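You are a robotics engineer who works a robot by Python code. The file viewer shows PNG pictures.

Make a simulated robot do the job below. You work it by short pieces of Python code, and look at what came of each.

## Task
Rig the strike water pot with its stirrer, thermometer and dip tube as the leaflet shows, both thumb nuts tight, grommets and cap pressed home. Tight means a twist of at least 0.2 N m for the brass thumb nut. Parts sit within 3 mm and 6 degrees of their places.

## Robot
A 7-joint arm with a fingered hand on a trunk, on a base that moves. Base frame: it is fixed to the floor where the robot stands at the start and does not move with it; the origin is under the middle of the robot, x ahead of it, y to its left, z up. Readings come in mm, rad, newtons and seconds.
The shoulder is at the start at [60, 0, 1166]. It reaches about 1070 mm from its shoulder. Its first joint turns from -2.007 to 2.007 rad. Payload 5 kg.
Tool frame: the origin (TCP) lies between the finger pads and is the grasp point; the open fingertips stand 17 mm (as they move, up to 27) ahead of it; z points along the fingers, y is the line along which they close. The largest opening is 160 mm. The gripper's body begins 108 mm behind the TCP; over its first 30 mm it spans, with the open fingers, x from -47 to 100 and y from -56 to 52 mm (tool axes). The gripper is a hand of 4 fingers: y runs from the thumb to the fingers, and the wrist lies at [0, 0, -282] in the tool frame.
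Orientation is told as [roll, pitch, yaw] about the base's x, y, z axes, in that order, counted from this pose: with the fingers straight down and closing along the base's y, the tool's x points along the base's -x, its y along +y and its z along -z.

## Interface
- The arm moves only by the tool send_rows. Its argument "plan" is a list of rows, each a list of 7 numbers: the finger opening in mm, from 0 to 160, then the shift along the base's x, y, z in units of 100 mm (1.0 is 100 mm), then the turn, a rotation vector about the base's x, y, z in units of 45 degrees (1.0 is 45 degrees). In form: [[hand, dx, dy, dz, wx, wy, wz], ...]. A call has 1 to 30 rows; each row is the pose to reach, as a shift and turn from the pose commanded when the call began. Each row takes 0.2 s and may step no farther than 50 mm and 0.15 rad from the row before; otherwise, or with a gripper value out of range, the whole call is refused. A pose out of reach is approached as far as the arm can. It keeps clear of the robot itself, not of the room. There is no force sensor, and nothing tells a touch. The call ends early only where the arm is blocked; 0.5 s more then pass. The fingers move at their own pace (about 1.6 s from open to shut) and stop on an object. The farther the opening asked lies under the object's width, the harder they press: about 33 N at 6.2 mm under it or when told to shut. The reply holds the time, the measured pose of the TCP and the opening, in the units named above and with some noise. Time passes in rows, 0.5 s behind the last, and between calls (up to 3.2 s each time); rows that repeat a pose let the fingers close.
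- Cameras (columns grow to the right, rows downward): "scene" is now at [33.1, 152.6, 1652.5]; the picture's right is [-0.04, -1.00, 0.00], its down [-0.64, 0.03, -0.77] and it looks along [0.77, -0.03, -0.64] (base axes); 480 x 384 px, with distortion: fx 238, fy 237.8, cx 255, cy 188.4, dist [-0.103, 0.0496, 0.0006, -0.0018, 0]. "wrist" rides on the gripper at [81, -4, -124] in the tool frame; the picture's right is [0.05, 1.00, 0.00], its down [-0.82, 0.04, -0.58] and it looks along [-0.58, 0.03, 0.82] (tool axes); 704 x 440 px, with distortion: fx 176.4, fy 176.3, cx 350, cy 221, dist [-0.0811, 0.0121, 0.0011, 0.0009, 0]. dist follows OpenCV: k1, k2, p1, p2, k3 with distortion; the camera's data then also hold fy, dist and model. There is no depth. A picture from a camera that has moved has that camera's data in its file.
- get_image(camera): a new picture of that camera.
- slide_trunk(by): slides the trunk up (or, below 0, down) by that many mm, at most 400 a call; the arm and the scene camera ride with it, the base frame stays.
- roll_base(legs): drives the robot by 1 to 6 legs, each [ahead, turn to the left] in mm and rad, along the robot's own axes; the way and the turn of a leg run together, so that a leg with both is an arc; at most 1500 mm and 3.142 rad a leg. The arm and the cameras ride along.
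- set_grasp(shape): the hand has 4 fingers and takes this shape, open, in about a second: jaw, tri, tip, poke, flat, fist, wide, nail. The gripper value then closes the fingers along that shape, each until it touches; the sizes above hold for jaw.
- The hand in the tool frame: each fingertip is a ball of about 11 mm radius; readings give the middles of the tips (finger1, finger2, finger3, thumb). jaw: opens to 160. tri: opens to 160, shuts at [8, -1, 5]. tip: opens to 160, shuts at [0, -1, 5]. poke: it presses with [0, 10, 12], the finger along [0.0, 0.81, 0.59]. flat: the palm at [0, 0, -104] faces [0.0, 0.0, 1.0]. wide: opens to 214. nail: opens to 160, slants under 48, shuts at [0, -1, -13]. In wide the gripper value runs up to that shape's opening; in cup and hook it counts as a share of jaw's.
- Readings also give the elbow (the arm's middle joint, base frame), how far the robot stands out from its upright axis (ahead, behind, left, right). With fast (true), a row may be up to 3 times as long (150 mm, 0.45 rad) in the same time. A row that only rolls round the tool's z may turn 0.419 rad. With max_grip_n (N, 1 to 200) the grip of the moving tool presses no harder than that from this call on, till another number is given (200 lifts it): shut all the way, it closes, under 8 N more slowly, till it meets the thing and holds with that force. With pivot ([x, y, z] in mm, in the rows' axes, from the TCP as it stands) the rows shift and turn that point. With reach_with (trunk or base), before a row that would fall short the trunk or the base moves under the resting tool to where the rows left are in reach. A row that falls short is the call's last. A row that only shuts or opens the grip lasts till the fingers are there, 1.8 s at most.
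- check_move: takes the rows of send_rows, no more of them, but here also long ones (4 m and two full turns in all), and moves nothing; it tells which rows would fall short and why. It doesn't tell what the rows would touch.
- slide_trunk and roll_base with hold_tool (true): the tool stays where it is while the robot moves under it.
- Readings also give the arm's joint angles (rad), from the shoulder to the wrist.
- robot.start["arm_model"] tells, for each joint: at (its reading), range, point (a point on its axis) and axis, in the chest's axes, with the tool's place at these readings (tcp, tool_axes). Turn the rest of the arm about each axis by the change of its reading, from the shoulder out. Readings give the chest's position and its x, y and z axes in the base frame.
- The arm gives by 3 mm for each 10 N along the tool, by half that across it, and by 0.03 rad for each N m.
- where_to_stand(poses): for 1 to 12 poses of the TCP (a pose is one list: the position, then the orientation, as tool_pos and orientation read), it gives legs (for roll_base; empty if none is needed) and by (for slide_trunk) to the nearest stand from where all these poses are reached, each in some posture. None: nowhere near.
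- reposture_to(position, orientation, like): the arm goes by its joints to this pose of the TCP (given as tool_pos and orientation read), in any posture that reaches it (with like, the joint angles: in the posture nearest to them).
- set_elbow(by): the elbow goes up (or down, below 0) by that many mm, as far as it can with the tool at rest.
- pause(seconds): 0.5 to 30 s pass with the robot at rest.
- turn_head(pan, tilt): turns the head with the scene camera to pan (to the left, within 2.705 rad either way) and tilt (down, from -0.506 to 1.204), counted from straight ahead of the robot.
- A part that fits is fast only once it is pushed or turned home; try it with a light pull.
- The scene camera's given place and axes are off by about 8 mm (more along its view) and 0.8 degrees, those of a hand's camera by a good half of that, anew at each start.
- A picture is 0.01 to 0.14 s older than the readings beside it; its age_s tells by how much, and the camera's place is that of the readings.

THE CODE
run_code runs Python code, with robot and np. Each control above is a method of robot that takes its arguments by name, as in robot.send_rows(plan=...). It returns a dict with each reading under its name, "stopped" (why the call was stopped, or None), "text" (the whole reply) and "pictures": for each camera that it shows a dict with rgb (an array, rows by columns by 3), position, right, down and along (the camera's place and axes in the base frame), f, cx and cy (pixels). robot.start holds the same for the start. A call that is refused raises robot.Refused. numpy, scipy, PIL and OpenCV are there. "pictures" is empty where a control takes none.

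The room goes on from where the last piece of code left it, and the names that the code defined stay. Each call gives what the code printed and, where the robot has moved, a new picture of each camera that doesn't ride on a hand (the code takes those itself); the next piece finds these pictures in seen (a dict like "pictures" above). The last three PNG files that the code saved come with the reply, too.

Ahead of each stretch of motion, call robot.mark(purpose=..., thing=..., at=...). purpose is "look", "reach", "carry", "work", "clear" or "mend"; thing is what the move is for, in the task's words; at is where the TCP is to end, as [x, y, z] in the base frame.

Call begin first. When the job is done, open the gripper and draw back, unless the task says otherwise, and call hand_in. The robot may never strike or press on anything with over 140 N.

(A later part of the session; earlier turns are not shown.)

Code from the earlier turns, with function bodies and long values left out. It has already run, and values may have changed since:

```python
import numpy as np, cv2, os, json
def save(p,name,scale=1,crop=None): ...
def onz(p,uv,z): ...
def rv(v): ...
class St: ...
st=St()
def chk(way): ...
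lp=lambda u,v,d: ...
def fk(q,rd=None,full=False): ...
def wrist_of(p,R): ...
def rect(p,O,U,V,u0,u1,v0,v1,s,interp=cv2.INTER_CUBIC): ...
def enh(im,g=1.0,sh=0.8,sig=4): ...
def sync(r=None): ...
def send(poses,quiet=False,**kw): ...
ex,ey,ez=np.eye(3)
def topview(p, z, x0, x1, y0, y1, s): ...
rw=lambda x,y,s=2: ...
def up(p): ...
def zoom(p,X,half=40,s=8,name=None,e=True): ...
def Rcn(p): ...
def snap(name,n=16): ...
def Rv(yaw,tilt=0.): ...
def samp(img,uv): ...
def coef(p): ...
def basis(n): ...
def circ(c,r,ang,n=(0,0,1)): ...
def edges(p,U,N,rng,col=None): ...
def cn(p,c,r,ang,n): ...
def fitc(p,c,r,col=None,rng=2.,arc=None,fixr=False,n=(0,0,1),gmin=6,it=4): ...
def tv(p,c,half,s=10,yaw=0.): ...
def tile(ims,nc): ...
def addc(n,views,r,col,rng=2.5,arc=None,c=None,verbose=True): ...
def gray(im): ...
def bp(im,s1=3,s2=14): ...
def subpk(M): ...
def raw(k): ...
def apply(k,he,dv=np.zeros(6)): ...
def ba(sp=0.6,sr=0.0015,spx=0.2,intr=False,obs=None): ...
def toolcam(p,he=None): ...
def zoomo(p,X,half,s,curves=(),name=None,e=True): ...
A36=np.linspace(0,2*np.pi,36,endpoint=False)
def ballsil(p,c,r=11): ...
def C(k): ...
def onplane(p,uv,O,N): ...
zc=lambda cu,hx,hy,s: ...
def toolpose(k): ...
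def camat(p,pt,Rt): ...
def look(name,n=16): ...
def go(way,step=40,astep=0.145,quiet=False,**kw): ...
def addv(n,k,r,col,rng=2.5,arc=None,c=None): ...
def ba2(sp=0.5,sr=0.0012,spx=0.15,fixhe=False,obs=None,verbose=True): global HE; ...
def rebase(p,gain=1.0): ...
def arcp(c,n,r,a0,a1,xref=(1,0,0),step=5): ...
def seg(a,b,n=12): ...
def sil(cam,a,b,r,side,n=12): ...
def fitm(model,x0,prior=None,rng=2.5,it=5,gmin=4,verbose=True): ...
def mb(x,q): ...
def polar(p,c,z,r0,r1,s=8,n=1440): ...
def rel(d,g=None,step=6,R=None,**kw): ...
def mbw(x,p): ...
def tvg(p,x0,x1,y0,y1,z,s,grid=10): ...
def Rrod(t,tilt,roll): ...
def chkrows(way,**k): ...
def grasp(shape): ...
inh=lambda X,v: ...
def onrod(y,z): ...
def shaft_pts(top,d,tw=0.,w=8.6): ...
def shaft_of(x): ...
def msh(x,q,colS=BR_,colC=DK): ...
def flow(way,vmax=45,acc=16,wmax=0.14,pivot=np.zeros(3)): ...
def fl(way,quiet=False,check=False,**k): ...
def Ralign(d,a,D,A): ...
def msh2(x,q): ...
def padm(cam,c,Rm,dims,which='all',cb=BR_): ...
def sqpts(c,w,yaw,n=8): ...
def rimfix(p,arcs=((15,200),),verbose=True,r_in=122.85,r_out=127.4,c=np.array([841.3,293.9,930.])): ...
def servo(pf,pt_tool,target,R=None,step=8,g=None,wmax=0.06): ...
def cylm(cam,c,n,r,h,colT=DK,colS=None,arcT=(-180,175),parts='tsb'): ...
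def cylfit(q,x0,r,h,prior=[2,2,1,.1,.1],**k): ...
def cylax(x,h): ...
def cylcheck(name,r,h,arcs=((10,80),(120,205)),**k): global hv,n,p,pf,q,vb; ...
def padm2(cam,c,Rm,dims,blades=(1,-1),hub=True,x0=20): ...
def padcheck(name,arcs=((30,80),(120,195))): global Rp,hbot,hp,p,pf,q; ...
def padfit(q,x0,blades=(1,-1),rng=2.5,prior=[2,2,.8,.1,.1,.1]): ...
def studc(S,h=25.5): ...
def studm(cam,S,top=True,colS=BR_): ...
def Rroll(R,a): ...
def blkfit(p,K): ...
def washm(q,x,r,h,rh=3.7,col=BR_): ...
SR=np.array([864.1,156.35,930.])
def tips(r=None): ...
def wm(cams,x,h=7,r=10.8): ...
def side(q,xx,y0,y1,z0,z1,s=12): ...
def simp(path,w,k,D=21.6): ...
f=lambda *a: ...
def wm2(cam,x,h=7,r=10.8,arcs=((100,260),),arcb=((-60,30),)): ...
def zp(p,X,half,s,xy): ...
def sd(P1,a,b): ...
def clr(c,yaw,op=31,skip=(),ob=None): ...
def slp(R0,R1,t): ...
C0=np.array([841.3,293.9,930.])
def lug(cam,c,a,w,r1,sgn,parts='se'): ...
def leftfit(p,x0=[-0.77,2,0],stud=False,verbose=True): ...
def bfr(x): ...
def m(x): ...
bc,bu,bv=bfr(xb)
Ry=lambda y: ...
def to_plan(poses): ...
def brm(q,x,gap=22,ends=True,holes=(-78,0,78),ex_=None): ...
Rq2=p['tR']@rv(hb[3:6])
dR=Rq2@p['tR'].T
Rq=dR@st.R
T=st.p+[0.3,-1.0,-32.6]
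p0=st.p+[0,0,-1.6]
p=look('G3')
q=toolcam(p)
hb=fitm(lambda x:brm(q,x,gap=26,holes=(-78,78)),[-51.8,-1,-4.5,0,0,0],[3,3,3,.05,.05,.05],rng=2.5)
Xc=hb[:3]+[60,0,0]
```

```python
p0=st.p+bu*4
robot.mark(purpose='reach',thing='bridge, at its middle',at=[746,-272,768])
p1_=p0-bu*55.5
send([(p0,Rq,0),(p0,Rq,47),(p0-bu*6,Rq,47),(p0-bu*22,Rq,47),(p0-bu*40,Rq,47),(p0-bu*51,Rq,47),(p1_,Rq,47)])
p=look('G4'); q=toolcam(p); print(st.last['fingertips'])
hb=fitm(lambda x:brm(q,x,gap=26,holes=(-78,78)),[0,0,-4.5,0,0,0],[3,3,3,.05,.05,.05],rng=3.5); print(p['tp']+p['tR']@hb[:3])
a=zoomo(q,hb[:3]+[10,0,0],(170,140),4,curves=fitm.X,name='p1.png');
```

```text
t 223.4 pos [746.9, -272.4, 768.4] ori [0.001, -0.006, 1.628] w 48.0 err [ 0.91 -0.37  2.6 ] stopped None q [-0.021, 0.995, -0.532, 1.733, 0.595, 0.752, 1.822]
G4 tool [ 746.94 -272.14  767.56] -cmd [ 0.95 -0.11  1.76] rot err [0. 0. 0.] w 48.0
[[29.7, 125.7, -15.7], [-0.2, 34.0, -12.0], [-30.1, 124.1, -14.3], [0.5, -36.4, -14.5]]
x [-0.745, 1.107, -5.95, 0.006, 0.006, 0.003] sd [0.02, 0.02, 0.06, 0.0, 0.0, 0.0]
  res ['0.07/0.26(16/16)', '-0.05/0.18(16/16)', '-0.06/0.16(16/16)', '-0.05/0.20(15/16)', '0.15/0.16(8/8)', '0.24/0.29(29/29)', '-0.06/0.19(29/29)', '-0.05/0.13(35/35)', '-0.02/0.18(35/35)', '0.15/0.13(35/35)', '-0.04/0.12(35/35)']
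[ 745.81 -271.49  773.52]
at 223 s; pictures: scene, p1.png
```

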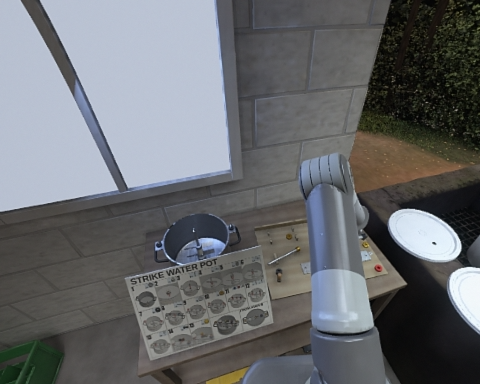

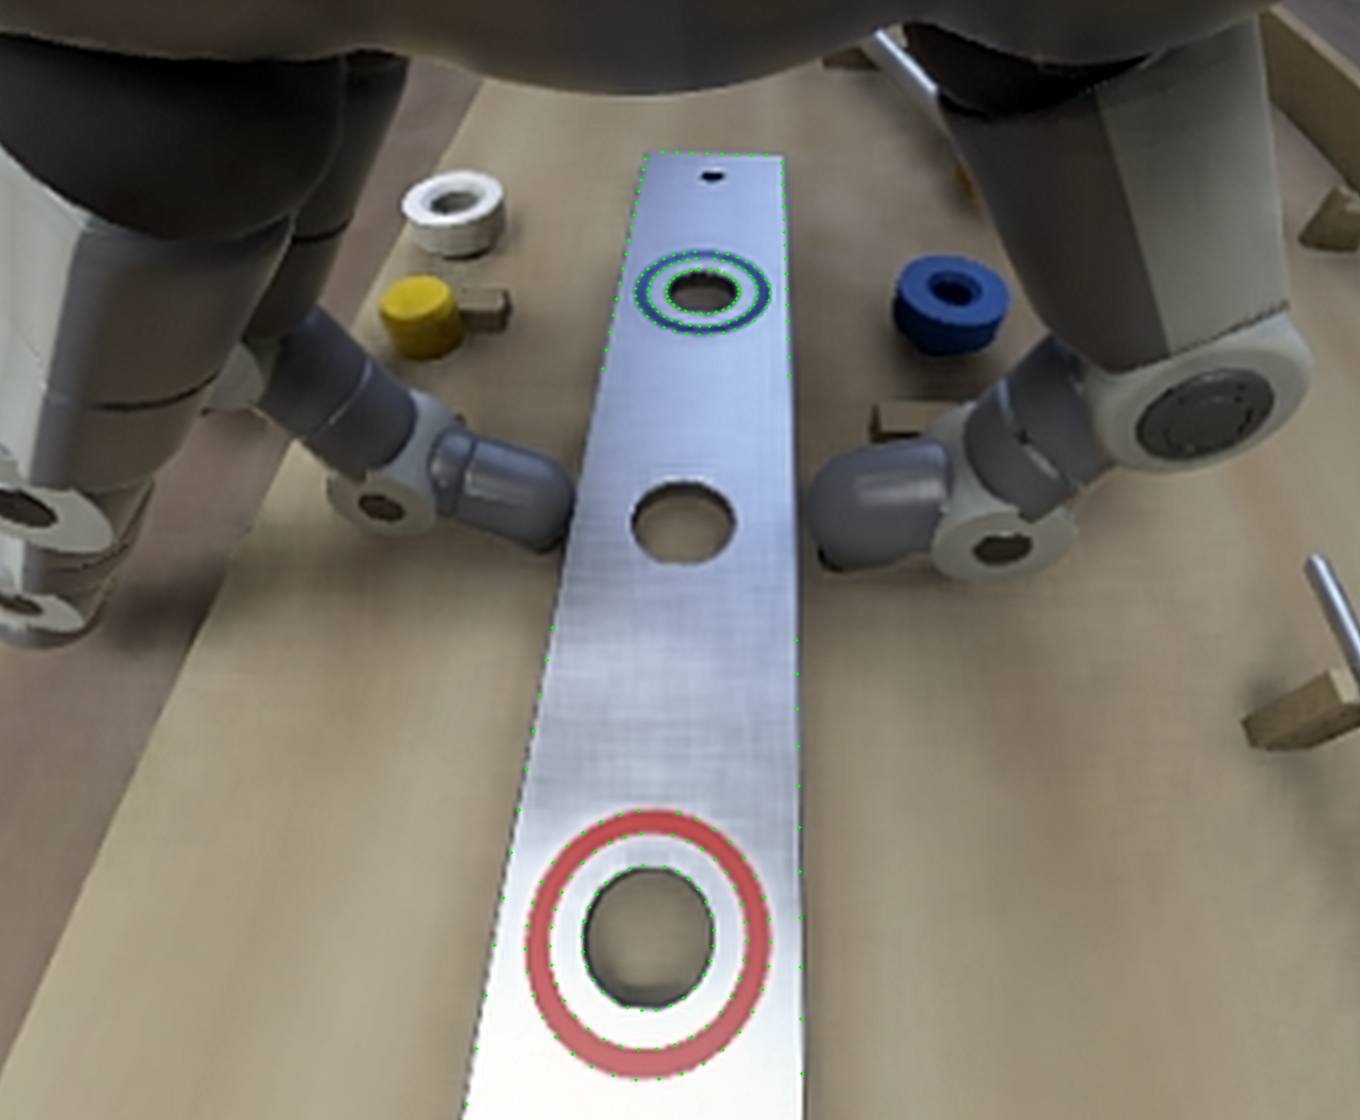

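```python
robot.mark(purpose='carry',thing='bridge',at=[746,-272,781])
p0=st.p+[-0.9,0.5,0.4]
send([(p0,Rq,47),(p0,Rq,0),(p0,Rq,0),(p0,Rq,0)],max_grip_n=22)
p=look('G5',8); q=toolcam(p); print(st.last['fingertips'])
hb=fitm(lambda x:brm(q,x,gap=26,holes=(-78,78)),[0,0,-5,0,0,0],[3,3,3,.05,.05,.05],rng=2.5)
send([(p0+[0,0,4],Rq,0),(p0+[0,0,9],Rq,0),(p0+[0,0,14],Rq,0)])
p=look('G6',8); q=toolcam(p); print(st.last['fingertips'])
hb=fitm(lambda x:brm(q,x,gap=26,holes=(-78,78)),hb,[3,3,3,.05,.05,.05],rng=3.5); print(p['tp']+p['tR']@hb[:3])
a=zoomo(q,hb[:3]+[10,0,0],(170,140),4,curves=fitm.X,name='p1.png');
```

```text
t 224.8 pos [746.7, -271.0, 767.8] ori [0.003, -0.006, 1.628] w 40.0 err [1.61 0.53 1.6 ] stopped None q [-0.023, 0.991, -0.532, 1.735, 0.593, 0.754, 1.822]
G5 tool [ 747.11 -271.39  768.31] -cmd [2.02 0.14 2.11] rot err [0. 0. 0.] w 40.0
[[30.0, 117.1, -9.7], [-0.4, 31.1, -12.4], [-30.0, 118.1, -9.0], [0.2, -33.3, -14.0]]
x [-0.131, -0.058, -4.989, 0.005, 0.007, 0.004] sd [0.02, 0.02, 0.06, 0.0, 0.0, 0.0]
  res ['0.12/0.18(16/16)', '-0.07/0.19(16/16)', '-0.07/0.16(16/16)', '-0.05/0.20(15/16)', '0.04/0.17(8/8)', '0.17/0.28(28/29)', '-0.10/0.20(29/29)', '-0.02/0.16(35/35)', '-0.04/0.19(35/35)', '0.16/0.15(35/35)', '-0.01/0.13(35/35)']
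t 225.9 pos [745.1, -271.1, 782.9] ori [0.003, -0.006, 1.628] w 26.3 err [0.01 0.43 2.7 ] stopped None q [-0.033, 0.965, -0.548, 1.749, 0.576, 0.771, 1.824]
G6 tool [ 745.41 -271.45  781.99] -cmd [0.32 0.08 1.79] rot err [0. 0. 0.] w 26.3
[[29.7, 123.1, -13.2], [0.1, 21.9, -12.4], [-29.3, 123.3, -12.7], [-0.2, -27.4, -14.0]]
x [-0.109, 0.185, -5.192, -0.1, -0.011, 0.0] sd [0.05, 0.05, 0.12, 0.01, 0.0, 0.0]
  res ['0.60/0.55(4/16)', '0.20/0.41(7/16)', '-0.09/0.30(16/16)', '0.11/0.22(16/16)', '0.00/0.00(0/8)', '0.16/0.61(9/29)', '-0.22/0.64(11/29)', '-0.22/0.52(16/35)', '-0.45/0.38(9/35)', '-0.19/0.49(22/35)', '-0.12/0.55(19/35)']
[ 745.23 -271.38  787.18]
at 226 s; pictures: scene, p1.png
```

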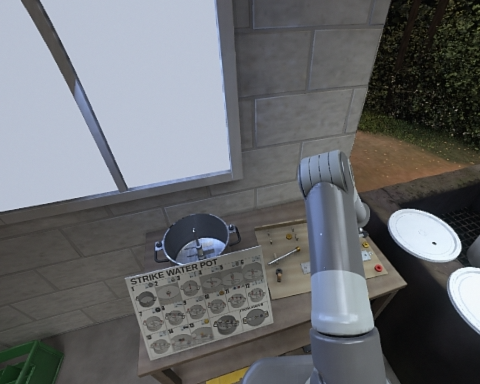

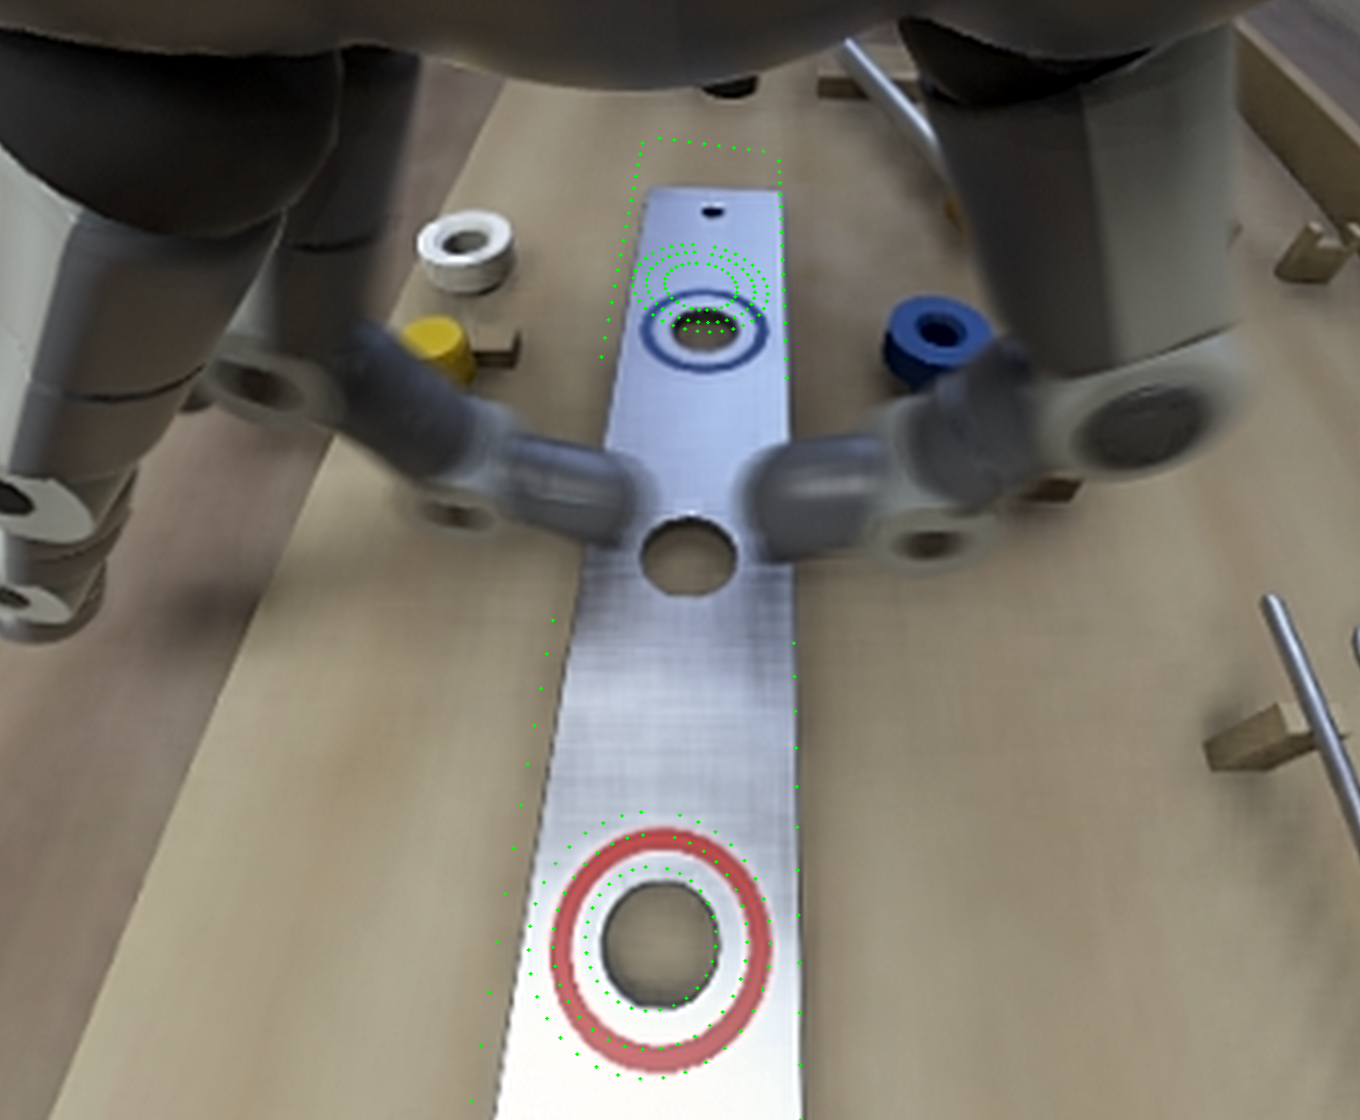

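```python
p=look('G7',8); q=toolcam(p)
hb=fitm(lambda x:brm(q,x,gap=30,holes=(-78,78)),[0,0,8.7,0,0,0],[3,3,3,.05,.05,.05],rng=3); Bc=p['tp']+p['tR']@hb[:3]; print(Bc)
robot.mark(purpose='mend',thing='bridge',at=[746,-272,769.5])
d=p['tR']@(hb[:3]-[0,-0.3,-3.7]); print(d)
T=st.p+d+[0,0,-0.2]
send([(st.p.copy(),Rq,47),(T+[0,0,9],Rq,47),(T+[0,0,4],Rq,47),(T,Rq,47)])
p=look('G8',8); q=toolcam(p); print(st.last['fingertips'])
hb=fitm(lambda x:brm(q,x,gap=26,holes=(-78,78)),[0,0,-3.7,0,0,0],[3,3,3,.05,.05,.05],rng=2.5)
a=zoomo(q,hb[:3],(75,30),9,curves=fitm.X,name='p1.png');
```

```text
G7 tool [ 745.41 -271.44  781.97] -cmd [0.32 0.09 1.77] rot err [0. 0. 0.] w 26.3
x [0.202, -0.99, 8.359, 0.005, 0.007, 0.003] sd [0.03, 0.02, 0.07, 0.01, 0.0, 0.0]
  res ['0.00/0.18(16/16)', '-0.10/0.15(16/16)', '-0.19/0.15(16/16)', '-0.05/0.26(16/16)', '-0.09/0.16(8/8)', '0.15/0.22(29/29)', '-0.08/0.20(29/29)', '-0.07/0.14(35/35)', '-0.02/0.17(35/35)', '0.15/0.12(35/35)', '-0.04/0.13(35/35)']
[ 746.38 -271.54  773.61]
[  0.66  -0.09 -12.06]
t 228.3 pos [747.5, -270.1, 770.3] ori [0.004, -0.008, 1.629] w 47.0 err [1.75 1.51 2.36] stopped None q [-0.026, 0.99, -0.536, 1.737, 0.592, 0.757, 1.822]
G8 tool [ 746.7  -270.96  769.76] -cmd [0.95 0.66 1.82] rot err [0. 0. 0.] w 47.0
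[[29.1, 124.2, -15.2], [0.4, 34.4, -11.1], [-30.2, 124.6, -15.3], [0.3, -36.2, -13.1]]
x [0.366, 0.541, -3.389, 0.007, 0.007, 0.003] sd [0.02, 0.02, 0.06, 0.0, 0.0, 0.0]
  res ['0.13/0.19(15/16)', '-0.03/0.18(16/16)', '-0.14/0.17(16/16)', '-0.07/0.25(16/16)', '0.09/0.13(8/8)', '0.16/0.29(29/29)', '-0.07/0.22(29/29)', '-0.01/0.11(35/35)', '0.02/0.18(35/35)', '0.18/0.14(35/35)', '-0.02/0.12(35/35)']
at 228 s; pictures: scene, p1.png
```

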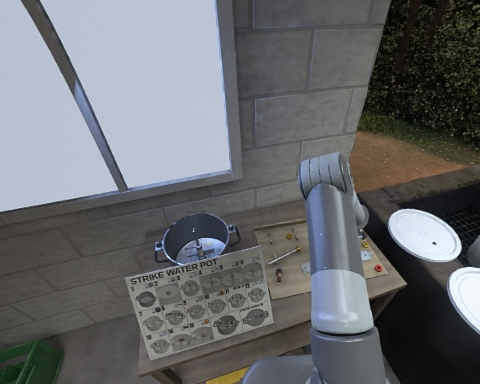

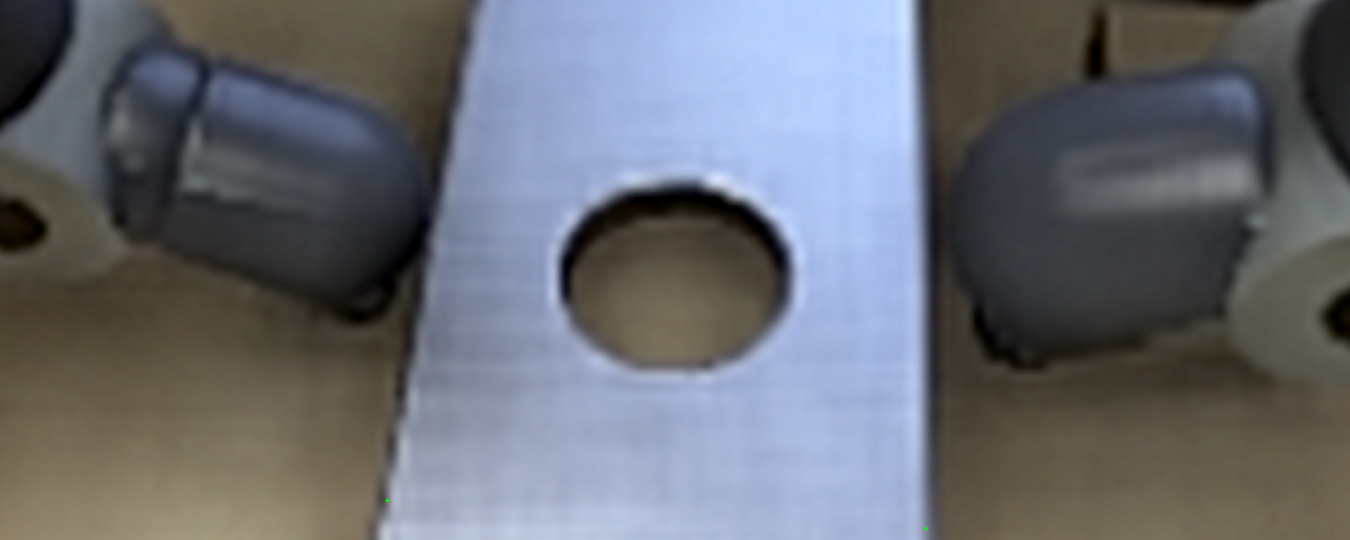

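```python
for xy in((392,295),(350,318),(977,318),(1010,362)):
    uv=zp(q,hb[:3],(75,30),9,xy); print(xy,[np.round(onplane(q,uv,[xx,0,0],ex),1).tolist() for xx in(0,4,7)])
p0=st.p+[-0.5,0,-0.4]
send([(p0,Rq,47),(p0,Rq,0),(p0,Rq,0),(p0,Rq,0),(p0,Rq,0),(p0,Rq,0)],max_grip_n=200)
print(st.last['fingertips'])
ims=[]
for i in range(4):
    r=robot.get_image(camera='wrist'); pp=r['pictures']['wrist']; print(r['taken'])
    qq=dict(q); qq['rgb']=pp['rgb']; ims.append(zoomo(qq,hb[:3],(150,45),4))
p=look('G9',6); q=toolcam(p)
hb=fitm(lambda x:brm(q,x,gap=26,holes=(-78,78)),[0,0,-3.7,0,0,0],[3,3,3,.05,.05,.05],rng=2.5)
save(tile([ims[0],ims[3],zoomo(q,hb[:3],(150,45),4)],1),'p1.png')
a=zoomo(q,hb[:3],(75,30),9,curves=fitm.X,name='p2.png');
```

```text
(392, 295) [[0.0, 29.0, 4.2], [4.0, 27.3, -2.2], [7.0, 26.1, -6.9]]
(350, 318) [[0.0, 34.1, 9.0], [4.0, 32.2, 2.4], [7.0, 30.8, -2.5]]
(977, 318) [[0.0, -29.2, 3.3], [4.0, -28.2, -3.0], [7.0, -27.3, -7.7]]
(1010, 362) [[0.0, -33.8, 11.4], [4.0, -32.5, 4.7], [7.0, -31.5, -0.3]]
t 230.4 pos [746.7, -271.7, 771.3] ori [0.005, -0.008, 1.629] w 38.1 err [ 1.45 -0.09  3.76] stopped None q [-0.026, 0.99, -0.536, 1.737, 0.592, 0.757, 1.824]
[[29.8, 112.4, -4.7], [-0.3, 29.5, -12.1], [-30.4, 114.6, -6.6], [0.1, -33.0, -13.3]]




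G9 tool [ 746.44 -271.37  770.27] -cmd [1.19 0.24 2.73] rot err [0. 0. 0.] w 38.1
x [0.437, -0.473, -3.637, 0.008, 0.007, 0.002] sd [0.02, 0.02, 0.06, 0.0, 0.0, 0.0]
  res ['0.06/0.28(16/16)', '-0.09/0.20(16/16)', '-0.13/0.19(16/16)', '-0.04/0.25(16/16)', '0.08/0.17(8/8)', '0.14/0.27(29/29)', '-0.06/0.21(29/29)', '0.01/0.14(35/35)', '-0.02/0.18(35/35)', '0.12/0.16(35/35)', '0.01/0.14(35/35)']
at 230 s; pictures: scene, p1.png, p2.png
```

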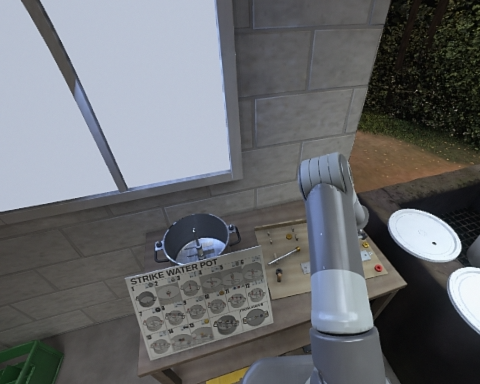

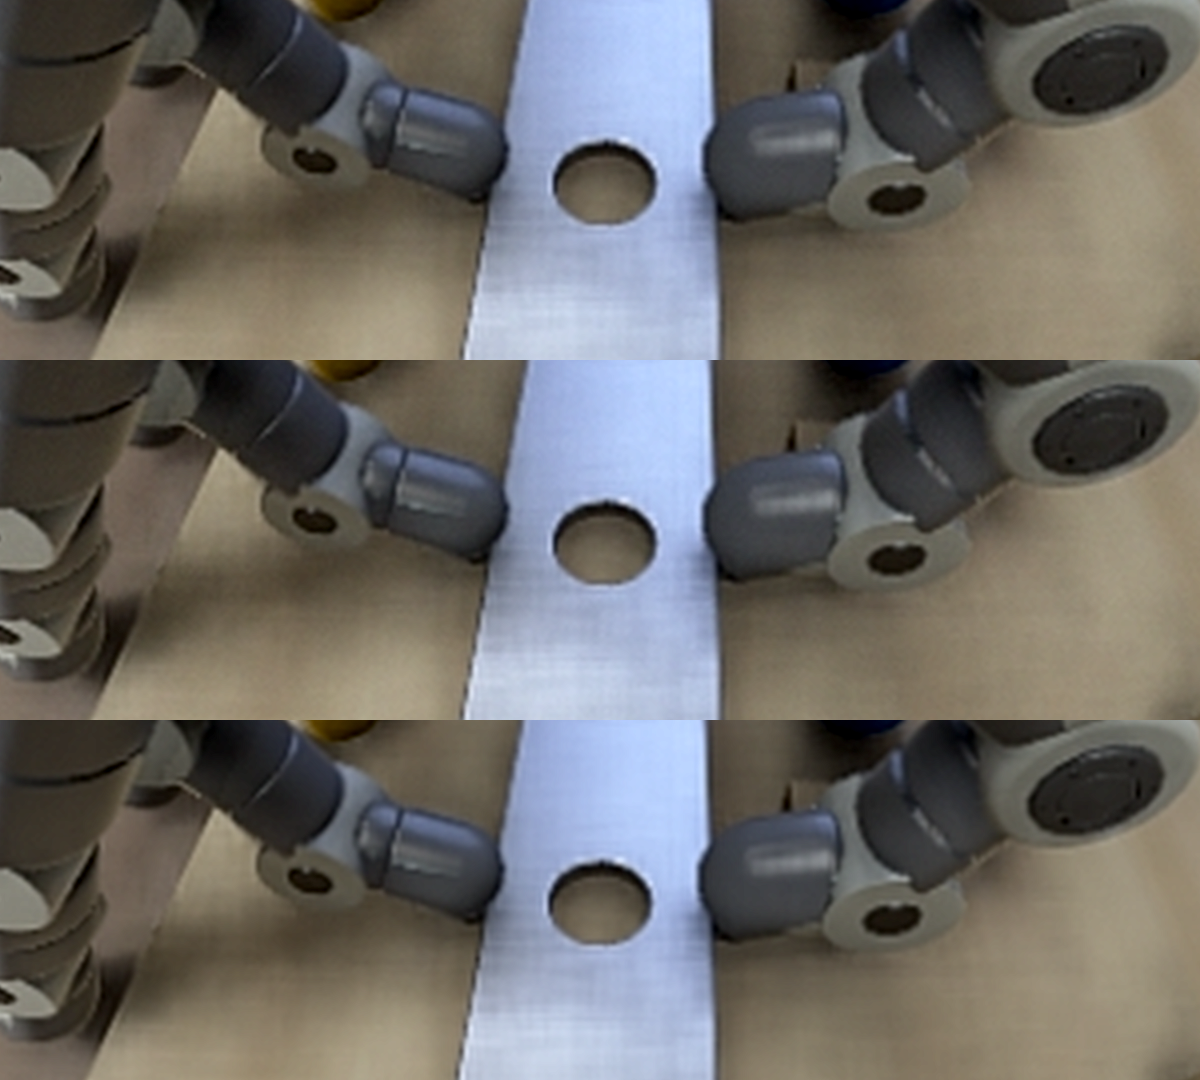

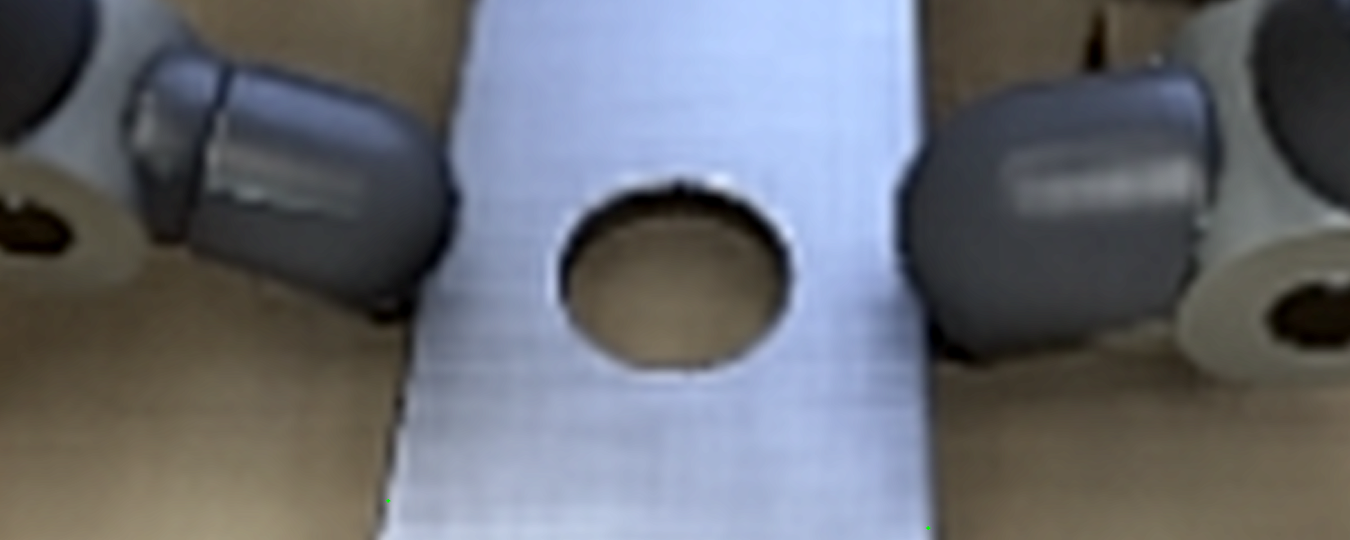

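```python
robot.mark(purpose='carry',thing='bridge',at=[746,-272,783])
send([(p0+[0,0,2],Rq,0),(p0+[0,0,5],Rq,0),(p0+[0,0,9],Rq,0),(p0+[0,0,14],Rq,0)])
p=look('G10',6); q=toolcam(p); print(st.last['fingertips'])
hb=fitm(lambda x:brm(q,x,gap=26,holes=(-78,78)),hb,[3,3,3,.05,.05,.05],rng=3.5); print(p['tp']+p['tR']@hb[:3])
a=zoomo(q,hb[:3]+[10,0,0],(170,140),4,curves=fitm.X,name='p1.png');
```

```text
t 231.7 pos [746.1, -269.9, 783.1] ori [0.004, -0.005, 1.629] w 36.1 err [0.85 1.71 1.56] stopped None q [-0.038, 0.963, -0.552, 1.749, 0.576, 0.775, 1.826]
G10 tool [ 746.63 -270.27  783.13] -cmd [1.39 1.34 1.59] rot err [0. 0. 0.] w 36.1
[[29.9, 103.7, -0.8], [0.2, 28.7, -10.8], [-30.4, 103.0, 0.1], [0.1, -33.0, -13.3]]
x [0.431, -0.747, -3.015, 0.019, 0.006, 0.002] sd [0.02, 0.02, 0.06, 0.0, 0.0, 0.0]
  res ['0.05/0.20(16/16)', '-0.09/0.16(16/16)', '-0.17/0.20(16/16)', '-0.16/0.21(16/16)', '0.01/0.10(8/8)', '0.24/0.27(29/29)', '0.02/0.22(29/29)', '0.01/0.12(35/35)', '0.04/0.17(35/35)', '0.15/0.11(35/35)', '0.01/0.14(35/35)']
[ 747.41 -270.68  786.14]
at 232 s; pictures: scene, p1.png
```

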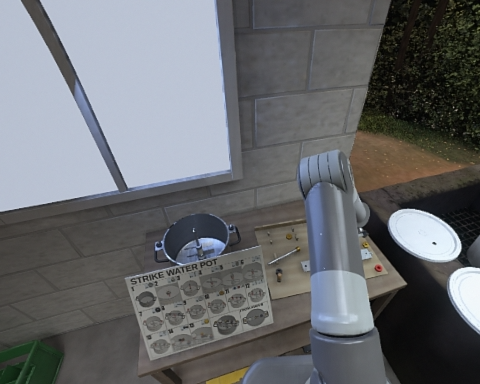

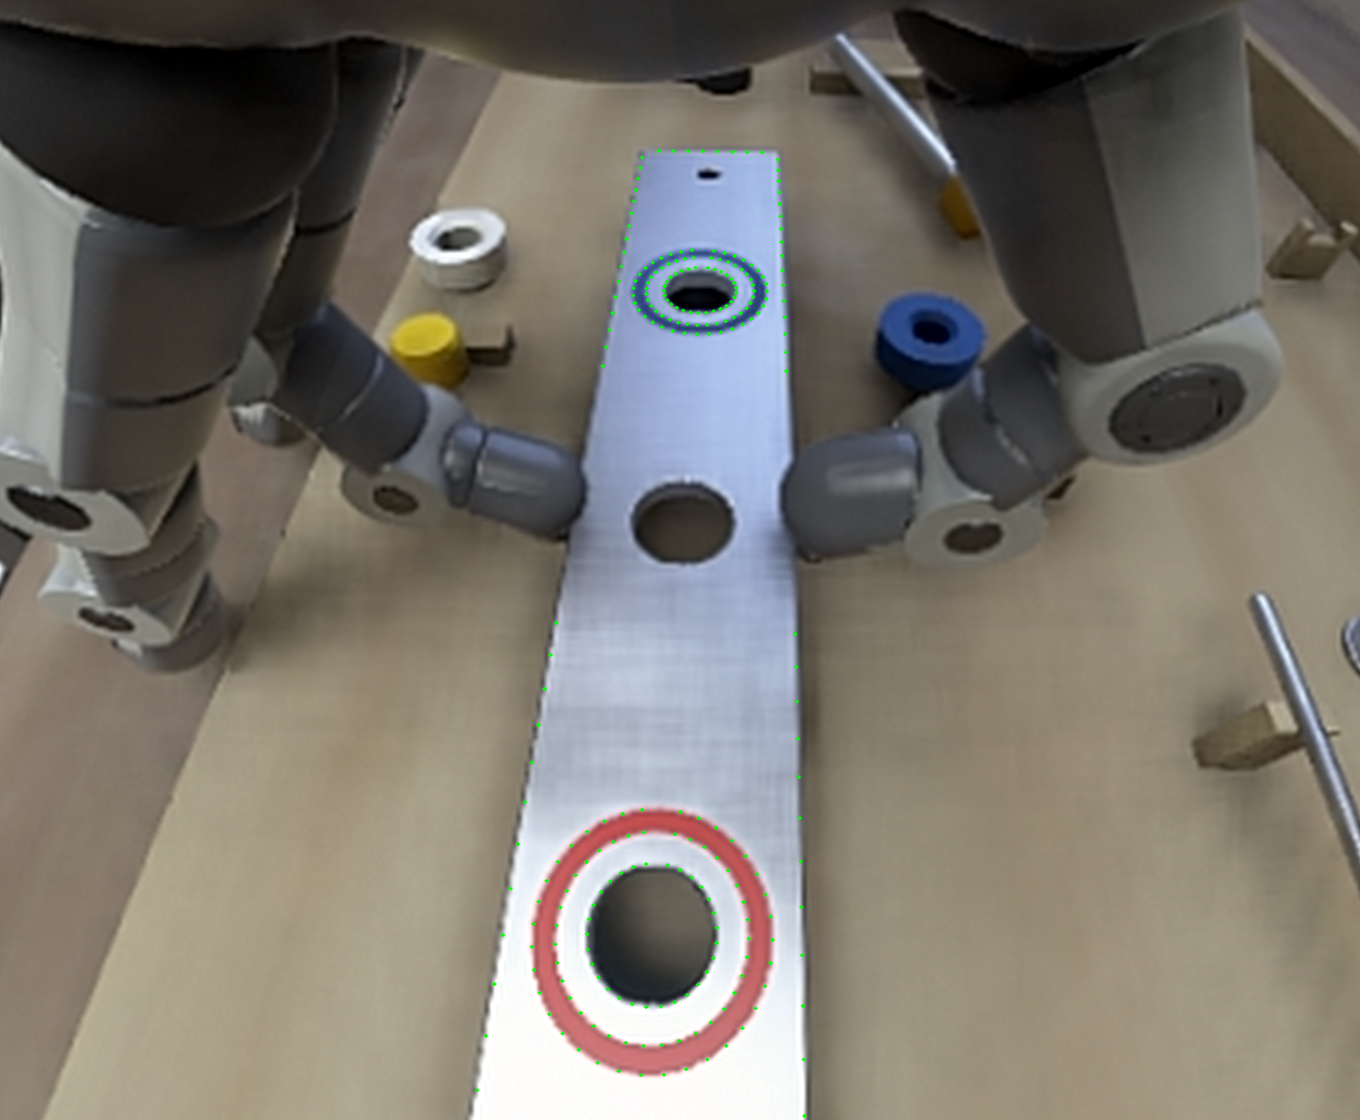

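```python
r=robot.pause(seconds=1.5); st.last=r; print(r['width'],r['fingertips'])
p=look('G11',6); q=toolcam(p)
hb=fitm(lambda x:brm(q,x,gap=26,holes=(-78,78)),hb,[3,3,3,.05,.05,.05],rng=3.5); print(p['tp']+p['tR']@hb[:3])
a=zoomo(q,hb[:3],(75,30),9,curves=fitm.X,name='p2.png');
```

```text
35.1 [[30.1, 95.7, 3.5], [0.2, 28.7, -10.8], [-29.6, 95.0, 3.7], [0.1, -33.0, -13.3]]
G11 tool [ 746.55 -270.2   783.16] -cmd [1.3  1.42 1.63] rot err [0. 0. 0.] w 35.1
x [0.42, -1.007, -2.799, 0.009, 0.006, 0.002] sd [0.02, 0.02, 0.06, 0.0, 0.0, 0.0]
  res ['0.10/0.22(16/16)', '-0.09/0.21(16/16)', '-0.23/0.17(16/16)', '-0.11/0.18(16/16)', '-0.02/0.19(8/8)', '0.14/0.22(29/29)', '0.05/0.21(29/29)', '0.04/0.10(35/35)', '0.01/0.17(35/35)', '0.13/0.14(35/35)', '0.05/0.13(35/35)']
[ 747.58 -270.58  785.96]
at 233 s; pictures: scene, p2.png
```

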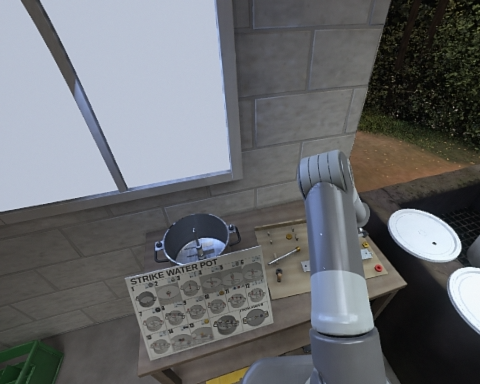

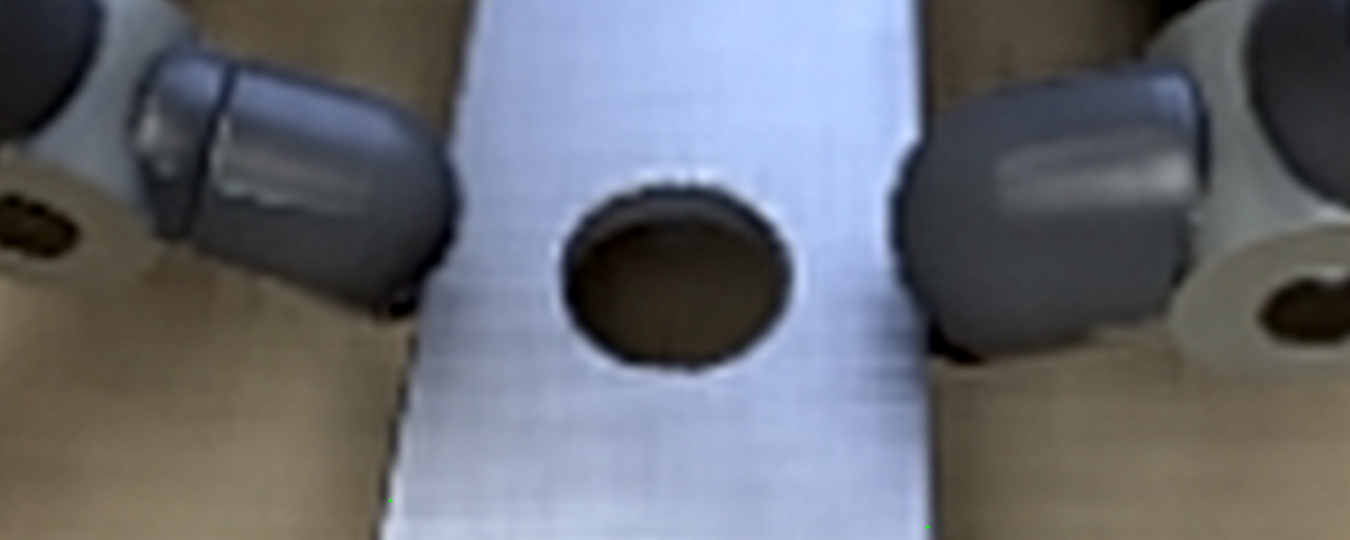

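```python
r=robot.pause(seconds=1.5); st.last=r; print(r['width'],r['fingertips'])
p=look('G12',6); q=toolcam(p)
hb=fitm(lambda x:brm(q,x,gap=26,holes=(-78,78)),hb,[3,3,3,.05,.05,.05],rng=2); print(p['tp']+p['tR']@hb[:3])
```

```text
35.1 [[30.2, 93.7, 3.2], [0.2, 28.7, -10.8], [-29.6, 95.0, 3.7], [0.1, -33.0, -13.3]]
G12 tool [ 746.55 -270.2   783.09] -cmd [1.3  1.42 1.55] rot err [0. 0. 0.] w 35.1
x [0.421, -1.009, -2.8, 0.009, 0.006, 0.002] sd [0.02, 0.02, 0.06, 0.0, 0.0, 0.0]
  res ['0.11/0.22(16/16)', '-0.08/0.21(16/16)', '-0.22/0.18(16/16)', '-0.12/0.18(16/16)', '-0.03/0.19(8/8)', '0.14/0.21(29/29)', '0.05/0.22(29/29)', '0.04/0.10(35/35)', '0.02/0.17(35/35)', '0.12/0.14(35/35)', '0.04/0.13(35/35)']
[ 747.59 -270.58  785.89]
at 235 s; pictures: scene
```

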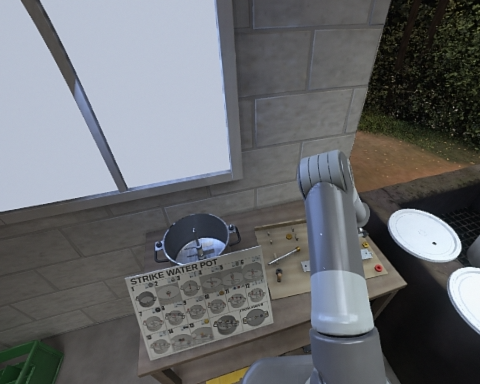

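```python
SL=np.array([819.0,430.7,930.]); BAa=np.arctan2(SR[0]-SL[0],SL[1]-SR[1]); CB=(SL+SR)/2; print(BAa,CB)
Rh=rv(hb[3:6]).T
Rbr=lambda y:Rv(y)@Rh
yb=-np.pi/2+BAa
robot.mark(purpose='carry',thing='bridge onto shaft and studs',at=[841.5,293.5,941])
fl([([752,-268,830],Rbr(-4.63),0),([785,-240,890],Rbr(-4.2),0),([830,-165,960],Rbr(-3.3),0),([862,0,1010],Rbr(-2.15),0),([850,200,1012],Rbr(-1.5),0),([CB[0],CB[1],992],Rbr(yb),0)],pivot=hb[:3],check=True,acc=9,vmax=42,wmax=0.13)
p=look('G13'); q=toolcam(p); print(st.last['fingertips'])
hb=fitm(lambda x:brm(q,x,gap=26,holes=(-78,78)),hb,[3,3,3,.05,.05,.05],rng=2.5); print(p['tp']+p['tR']@hb[:3])
save(up(p),'p1.png',2)
```

```text
0.16293132059452348 [841.55 293.52 930.  ]
t 241.8 pos [843.3, 294.6, 992.7] ori [0.004, -0.004, -1.406] w 34.4 err [0.66 1.34 3.49] stopped None q [-0.522, 0.757, 0.106, 1.293, -0.449, 1.286, 0.021]
G13 tool [844.02 294.29 992.41] -cmd [1.38 1.03 3.2 ] rot err [ 0.  0. -0.] w 34.4
[[30.2, 93.7, 3.2], [0.4, 29.7, -10.9], [-29.6, 95.0, 3.7], [-0.3, -31.4, -13.1]]
x [0.512, -0.335, -2.686, 0.022, 0.004, 0.002] sd [0.03, 0.03, 0.07, 0.01, 0.0, 0.0]
  res ['-0.49/0.30(14/16)', '-0.50/0.29(14/16)', '-0.29/0.20(15/16)', '-0.28/0.22(16/16)', '0.01/0.09(7/8)', '0.23/0.39(22/29)', '0.00/0.40(27/29)', '0.26/0.17(32/35)', '-0.28/0.17(35/35)', '0.28/0.15(35/35)', '0.03/0.14(35/35)']
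[843.59 294.75 995.1 ]
at 242 s; pictures: scene, p1.png
```

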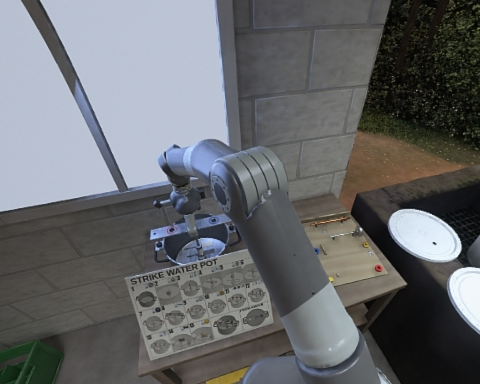

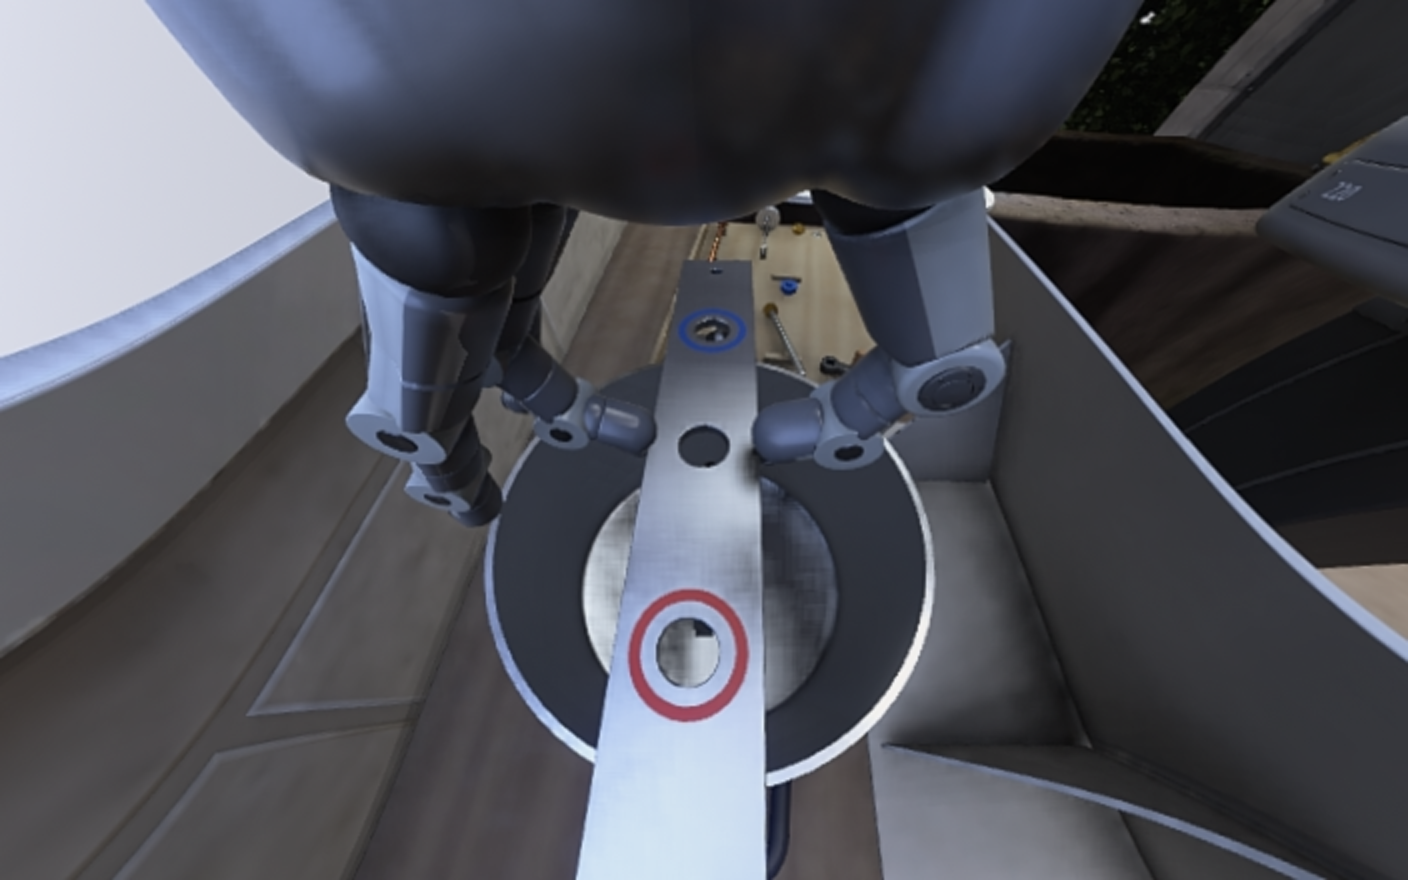

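```python
ARC=((25,80),(120,190))
pf=rimfix(p,ARC)
def brw(pf,hb):
    c=pf['tp']+pf['tR']@hb[:3]; Rm=pf['tR']@rv(hb[3:6]); return c,Rm
c,Rm=brw(pf,hb); print(c,'ends',c+Rm[:,0]*139.3,c-Rm[:,0]*139.3,'studs',SL,SR,'normal',Rm[:,2])
a=zoomo(pf,SR+[0,0,15],(25,25),14,curves=studc(SR,28)+[circ(SR+[0,0,7],11,A36)])
b=zoomo(pf,C0,(130,110),3,curves=[circ(C0,127.4,A36),circ(C0,122.85,A36)])
save(tile([a,b],2),'p2.png')
```

```text
x [-0.395, 0.708, 1.051, 0.047] sd [0.04, 0.06, 0.12, 0.02]
  res ['-0.04/0.22(19/19)', '0.05/0.12(19/19)', '0.04/0.16(24/24)', '0.00/0.12(24/24)']
[843.99 294.04 994.04] ends [821.47 431.51 993.93] [866.51 156.57 994.16] studs [819.  430.7 930. ] [864.1  156.35 930.  ] normal [-0.02 -0.   -1.  ]
at 242 s; pictures: p2.png
```

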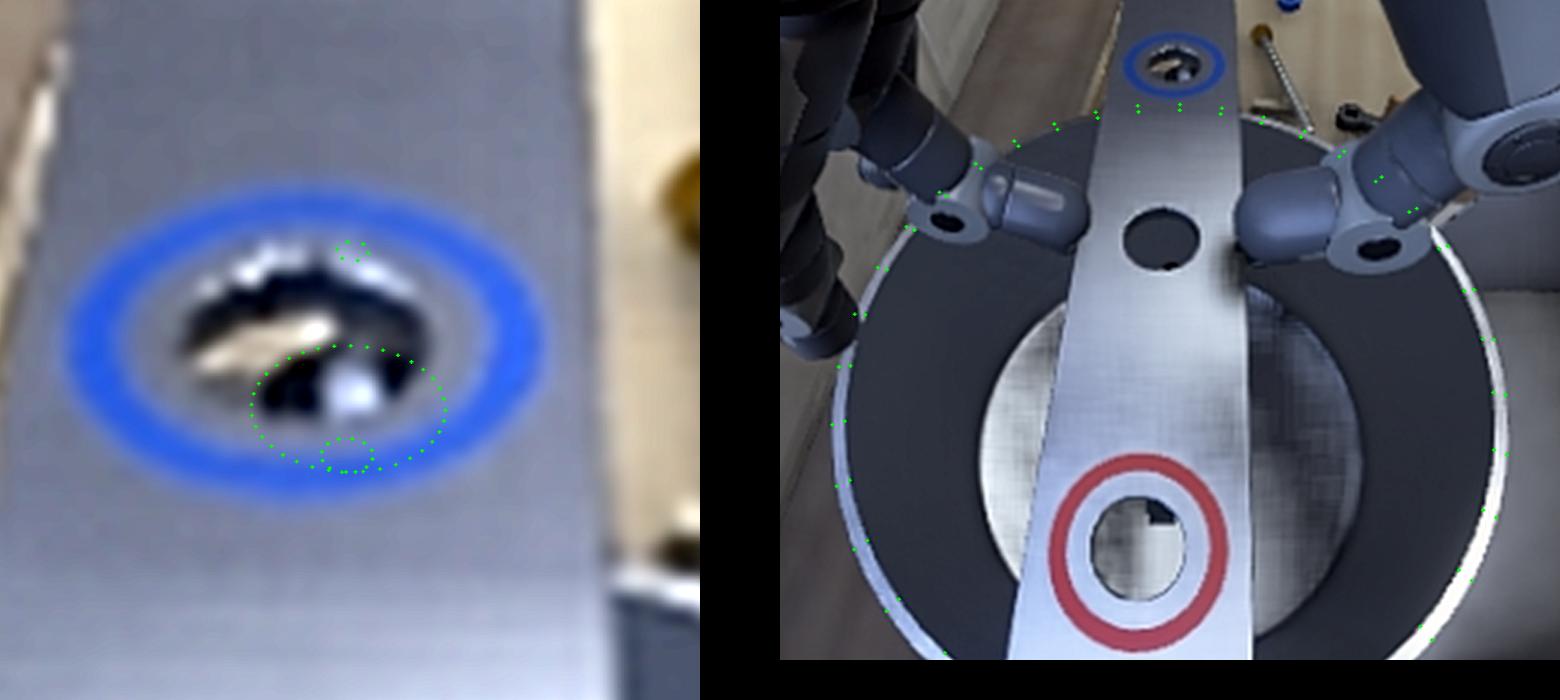

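```python
servo(pf,hb[:3],[841.5,293.7,967],step=9)
p=look('G14',8); q=toolcam(p); pf=rimfix(p,ARC)
hb=fitm(lambda x:brm(q,x,gap=26,holes=(-78,78)),hb,[3,3,3,.05,.05,.05],rng=2.)
c,Rm=brw(pf,hb); print(c,'ends',c+Rm[:,0]*139.2-SL,c-Rm[:,0]*139.2-SR,'normal',Rm[:,2])
a=zoomo(pf,SR+[0,0,25],(30,30),12,curves=studc(SR,28)+[circ(SR+[0,0,7],11,A36)])
b=zoomo(pf,C0,(130,120),3,curves=[circ(C0,127.4,A36),circ(C0,122.85,A36)])
save(tile([a,b],2),'p2.png')
```

```text
t 243.0 pos [840.3, 294.2, 963.4] ori [0.004, -0.004, -1.406] w 34.4 err [0.15 1.28 1.23] stopped None q [-0.52, 0.782, 0.108, 1.328, -0.429, 1.215, 0.051]
G14 tool [841.3  293.37 963.57] -cmd [1.14 0.45 1.41] rot err [ 0.    0.01 -0.  ] w 34.4
x [-0.144, 0.889, 0.059, 0.07] sd [0.03, 0.05, 0.09, 0.02]
  res ['-0.06/0.10(19/19)', '0.03/0.17(19/19)', '0.05/0.12(24/24)', '-0.02/0.16(24/24)']
x [0.506, -0.314, -2.591, 0.026, 0.004, 0.002] sd [0.02, 0.03, 0.07, 0.01, 0.0, 0.0]
  res ['-0.37/0.27(13/16)', '-0.41/0.40(14/16)', '-0.23/0.19(16/16)', '-0.26/0.26(16/16)', '-0.01/0.13(8/8)', '0.12/0.36(26/29)', '0.00/0.41(26/29)', '0.29/0.13(33/35)', '-0.22/0.18(35/35)', '0.28/0.14(35/35)', '0.00/0.13(35/35)']
[841.04 292.94 966.1 ] ends [-0.46 -0.39 36.04] [-0.57 -0.78 36.16] normal [-0.02 -0.   -1.  ]
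at 243 s; pictures: scene, p2.png
```

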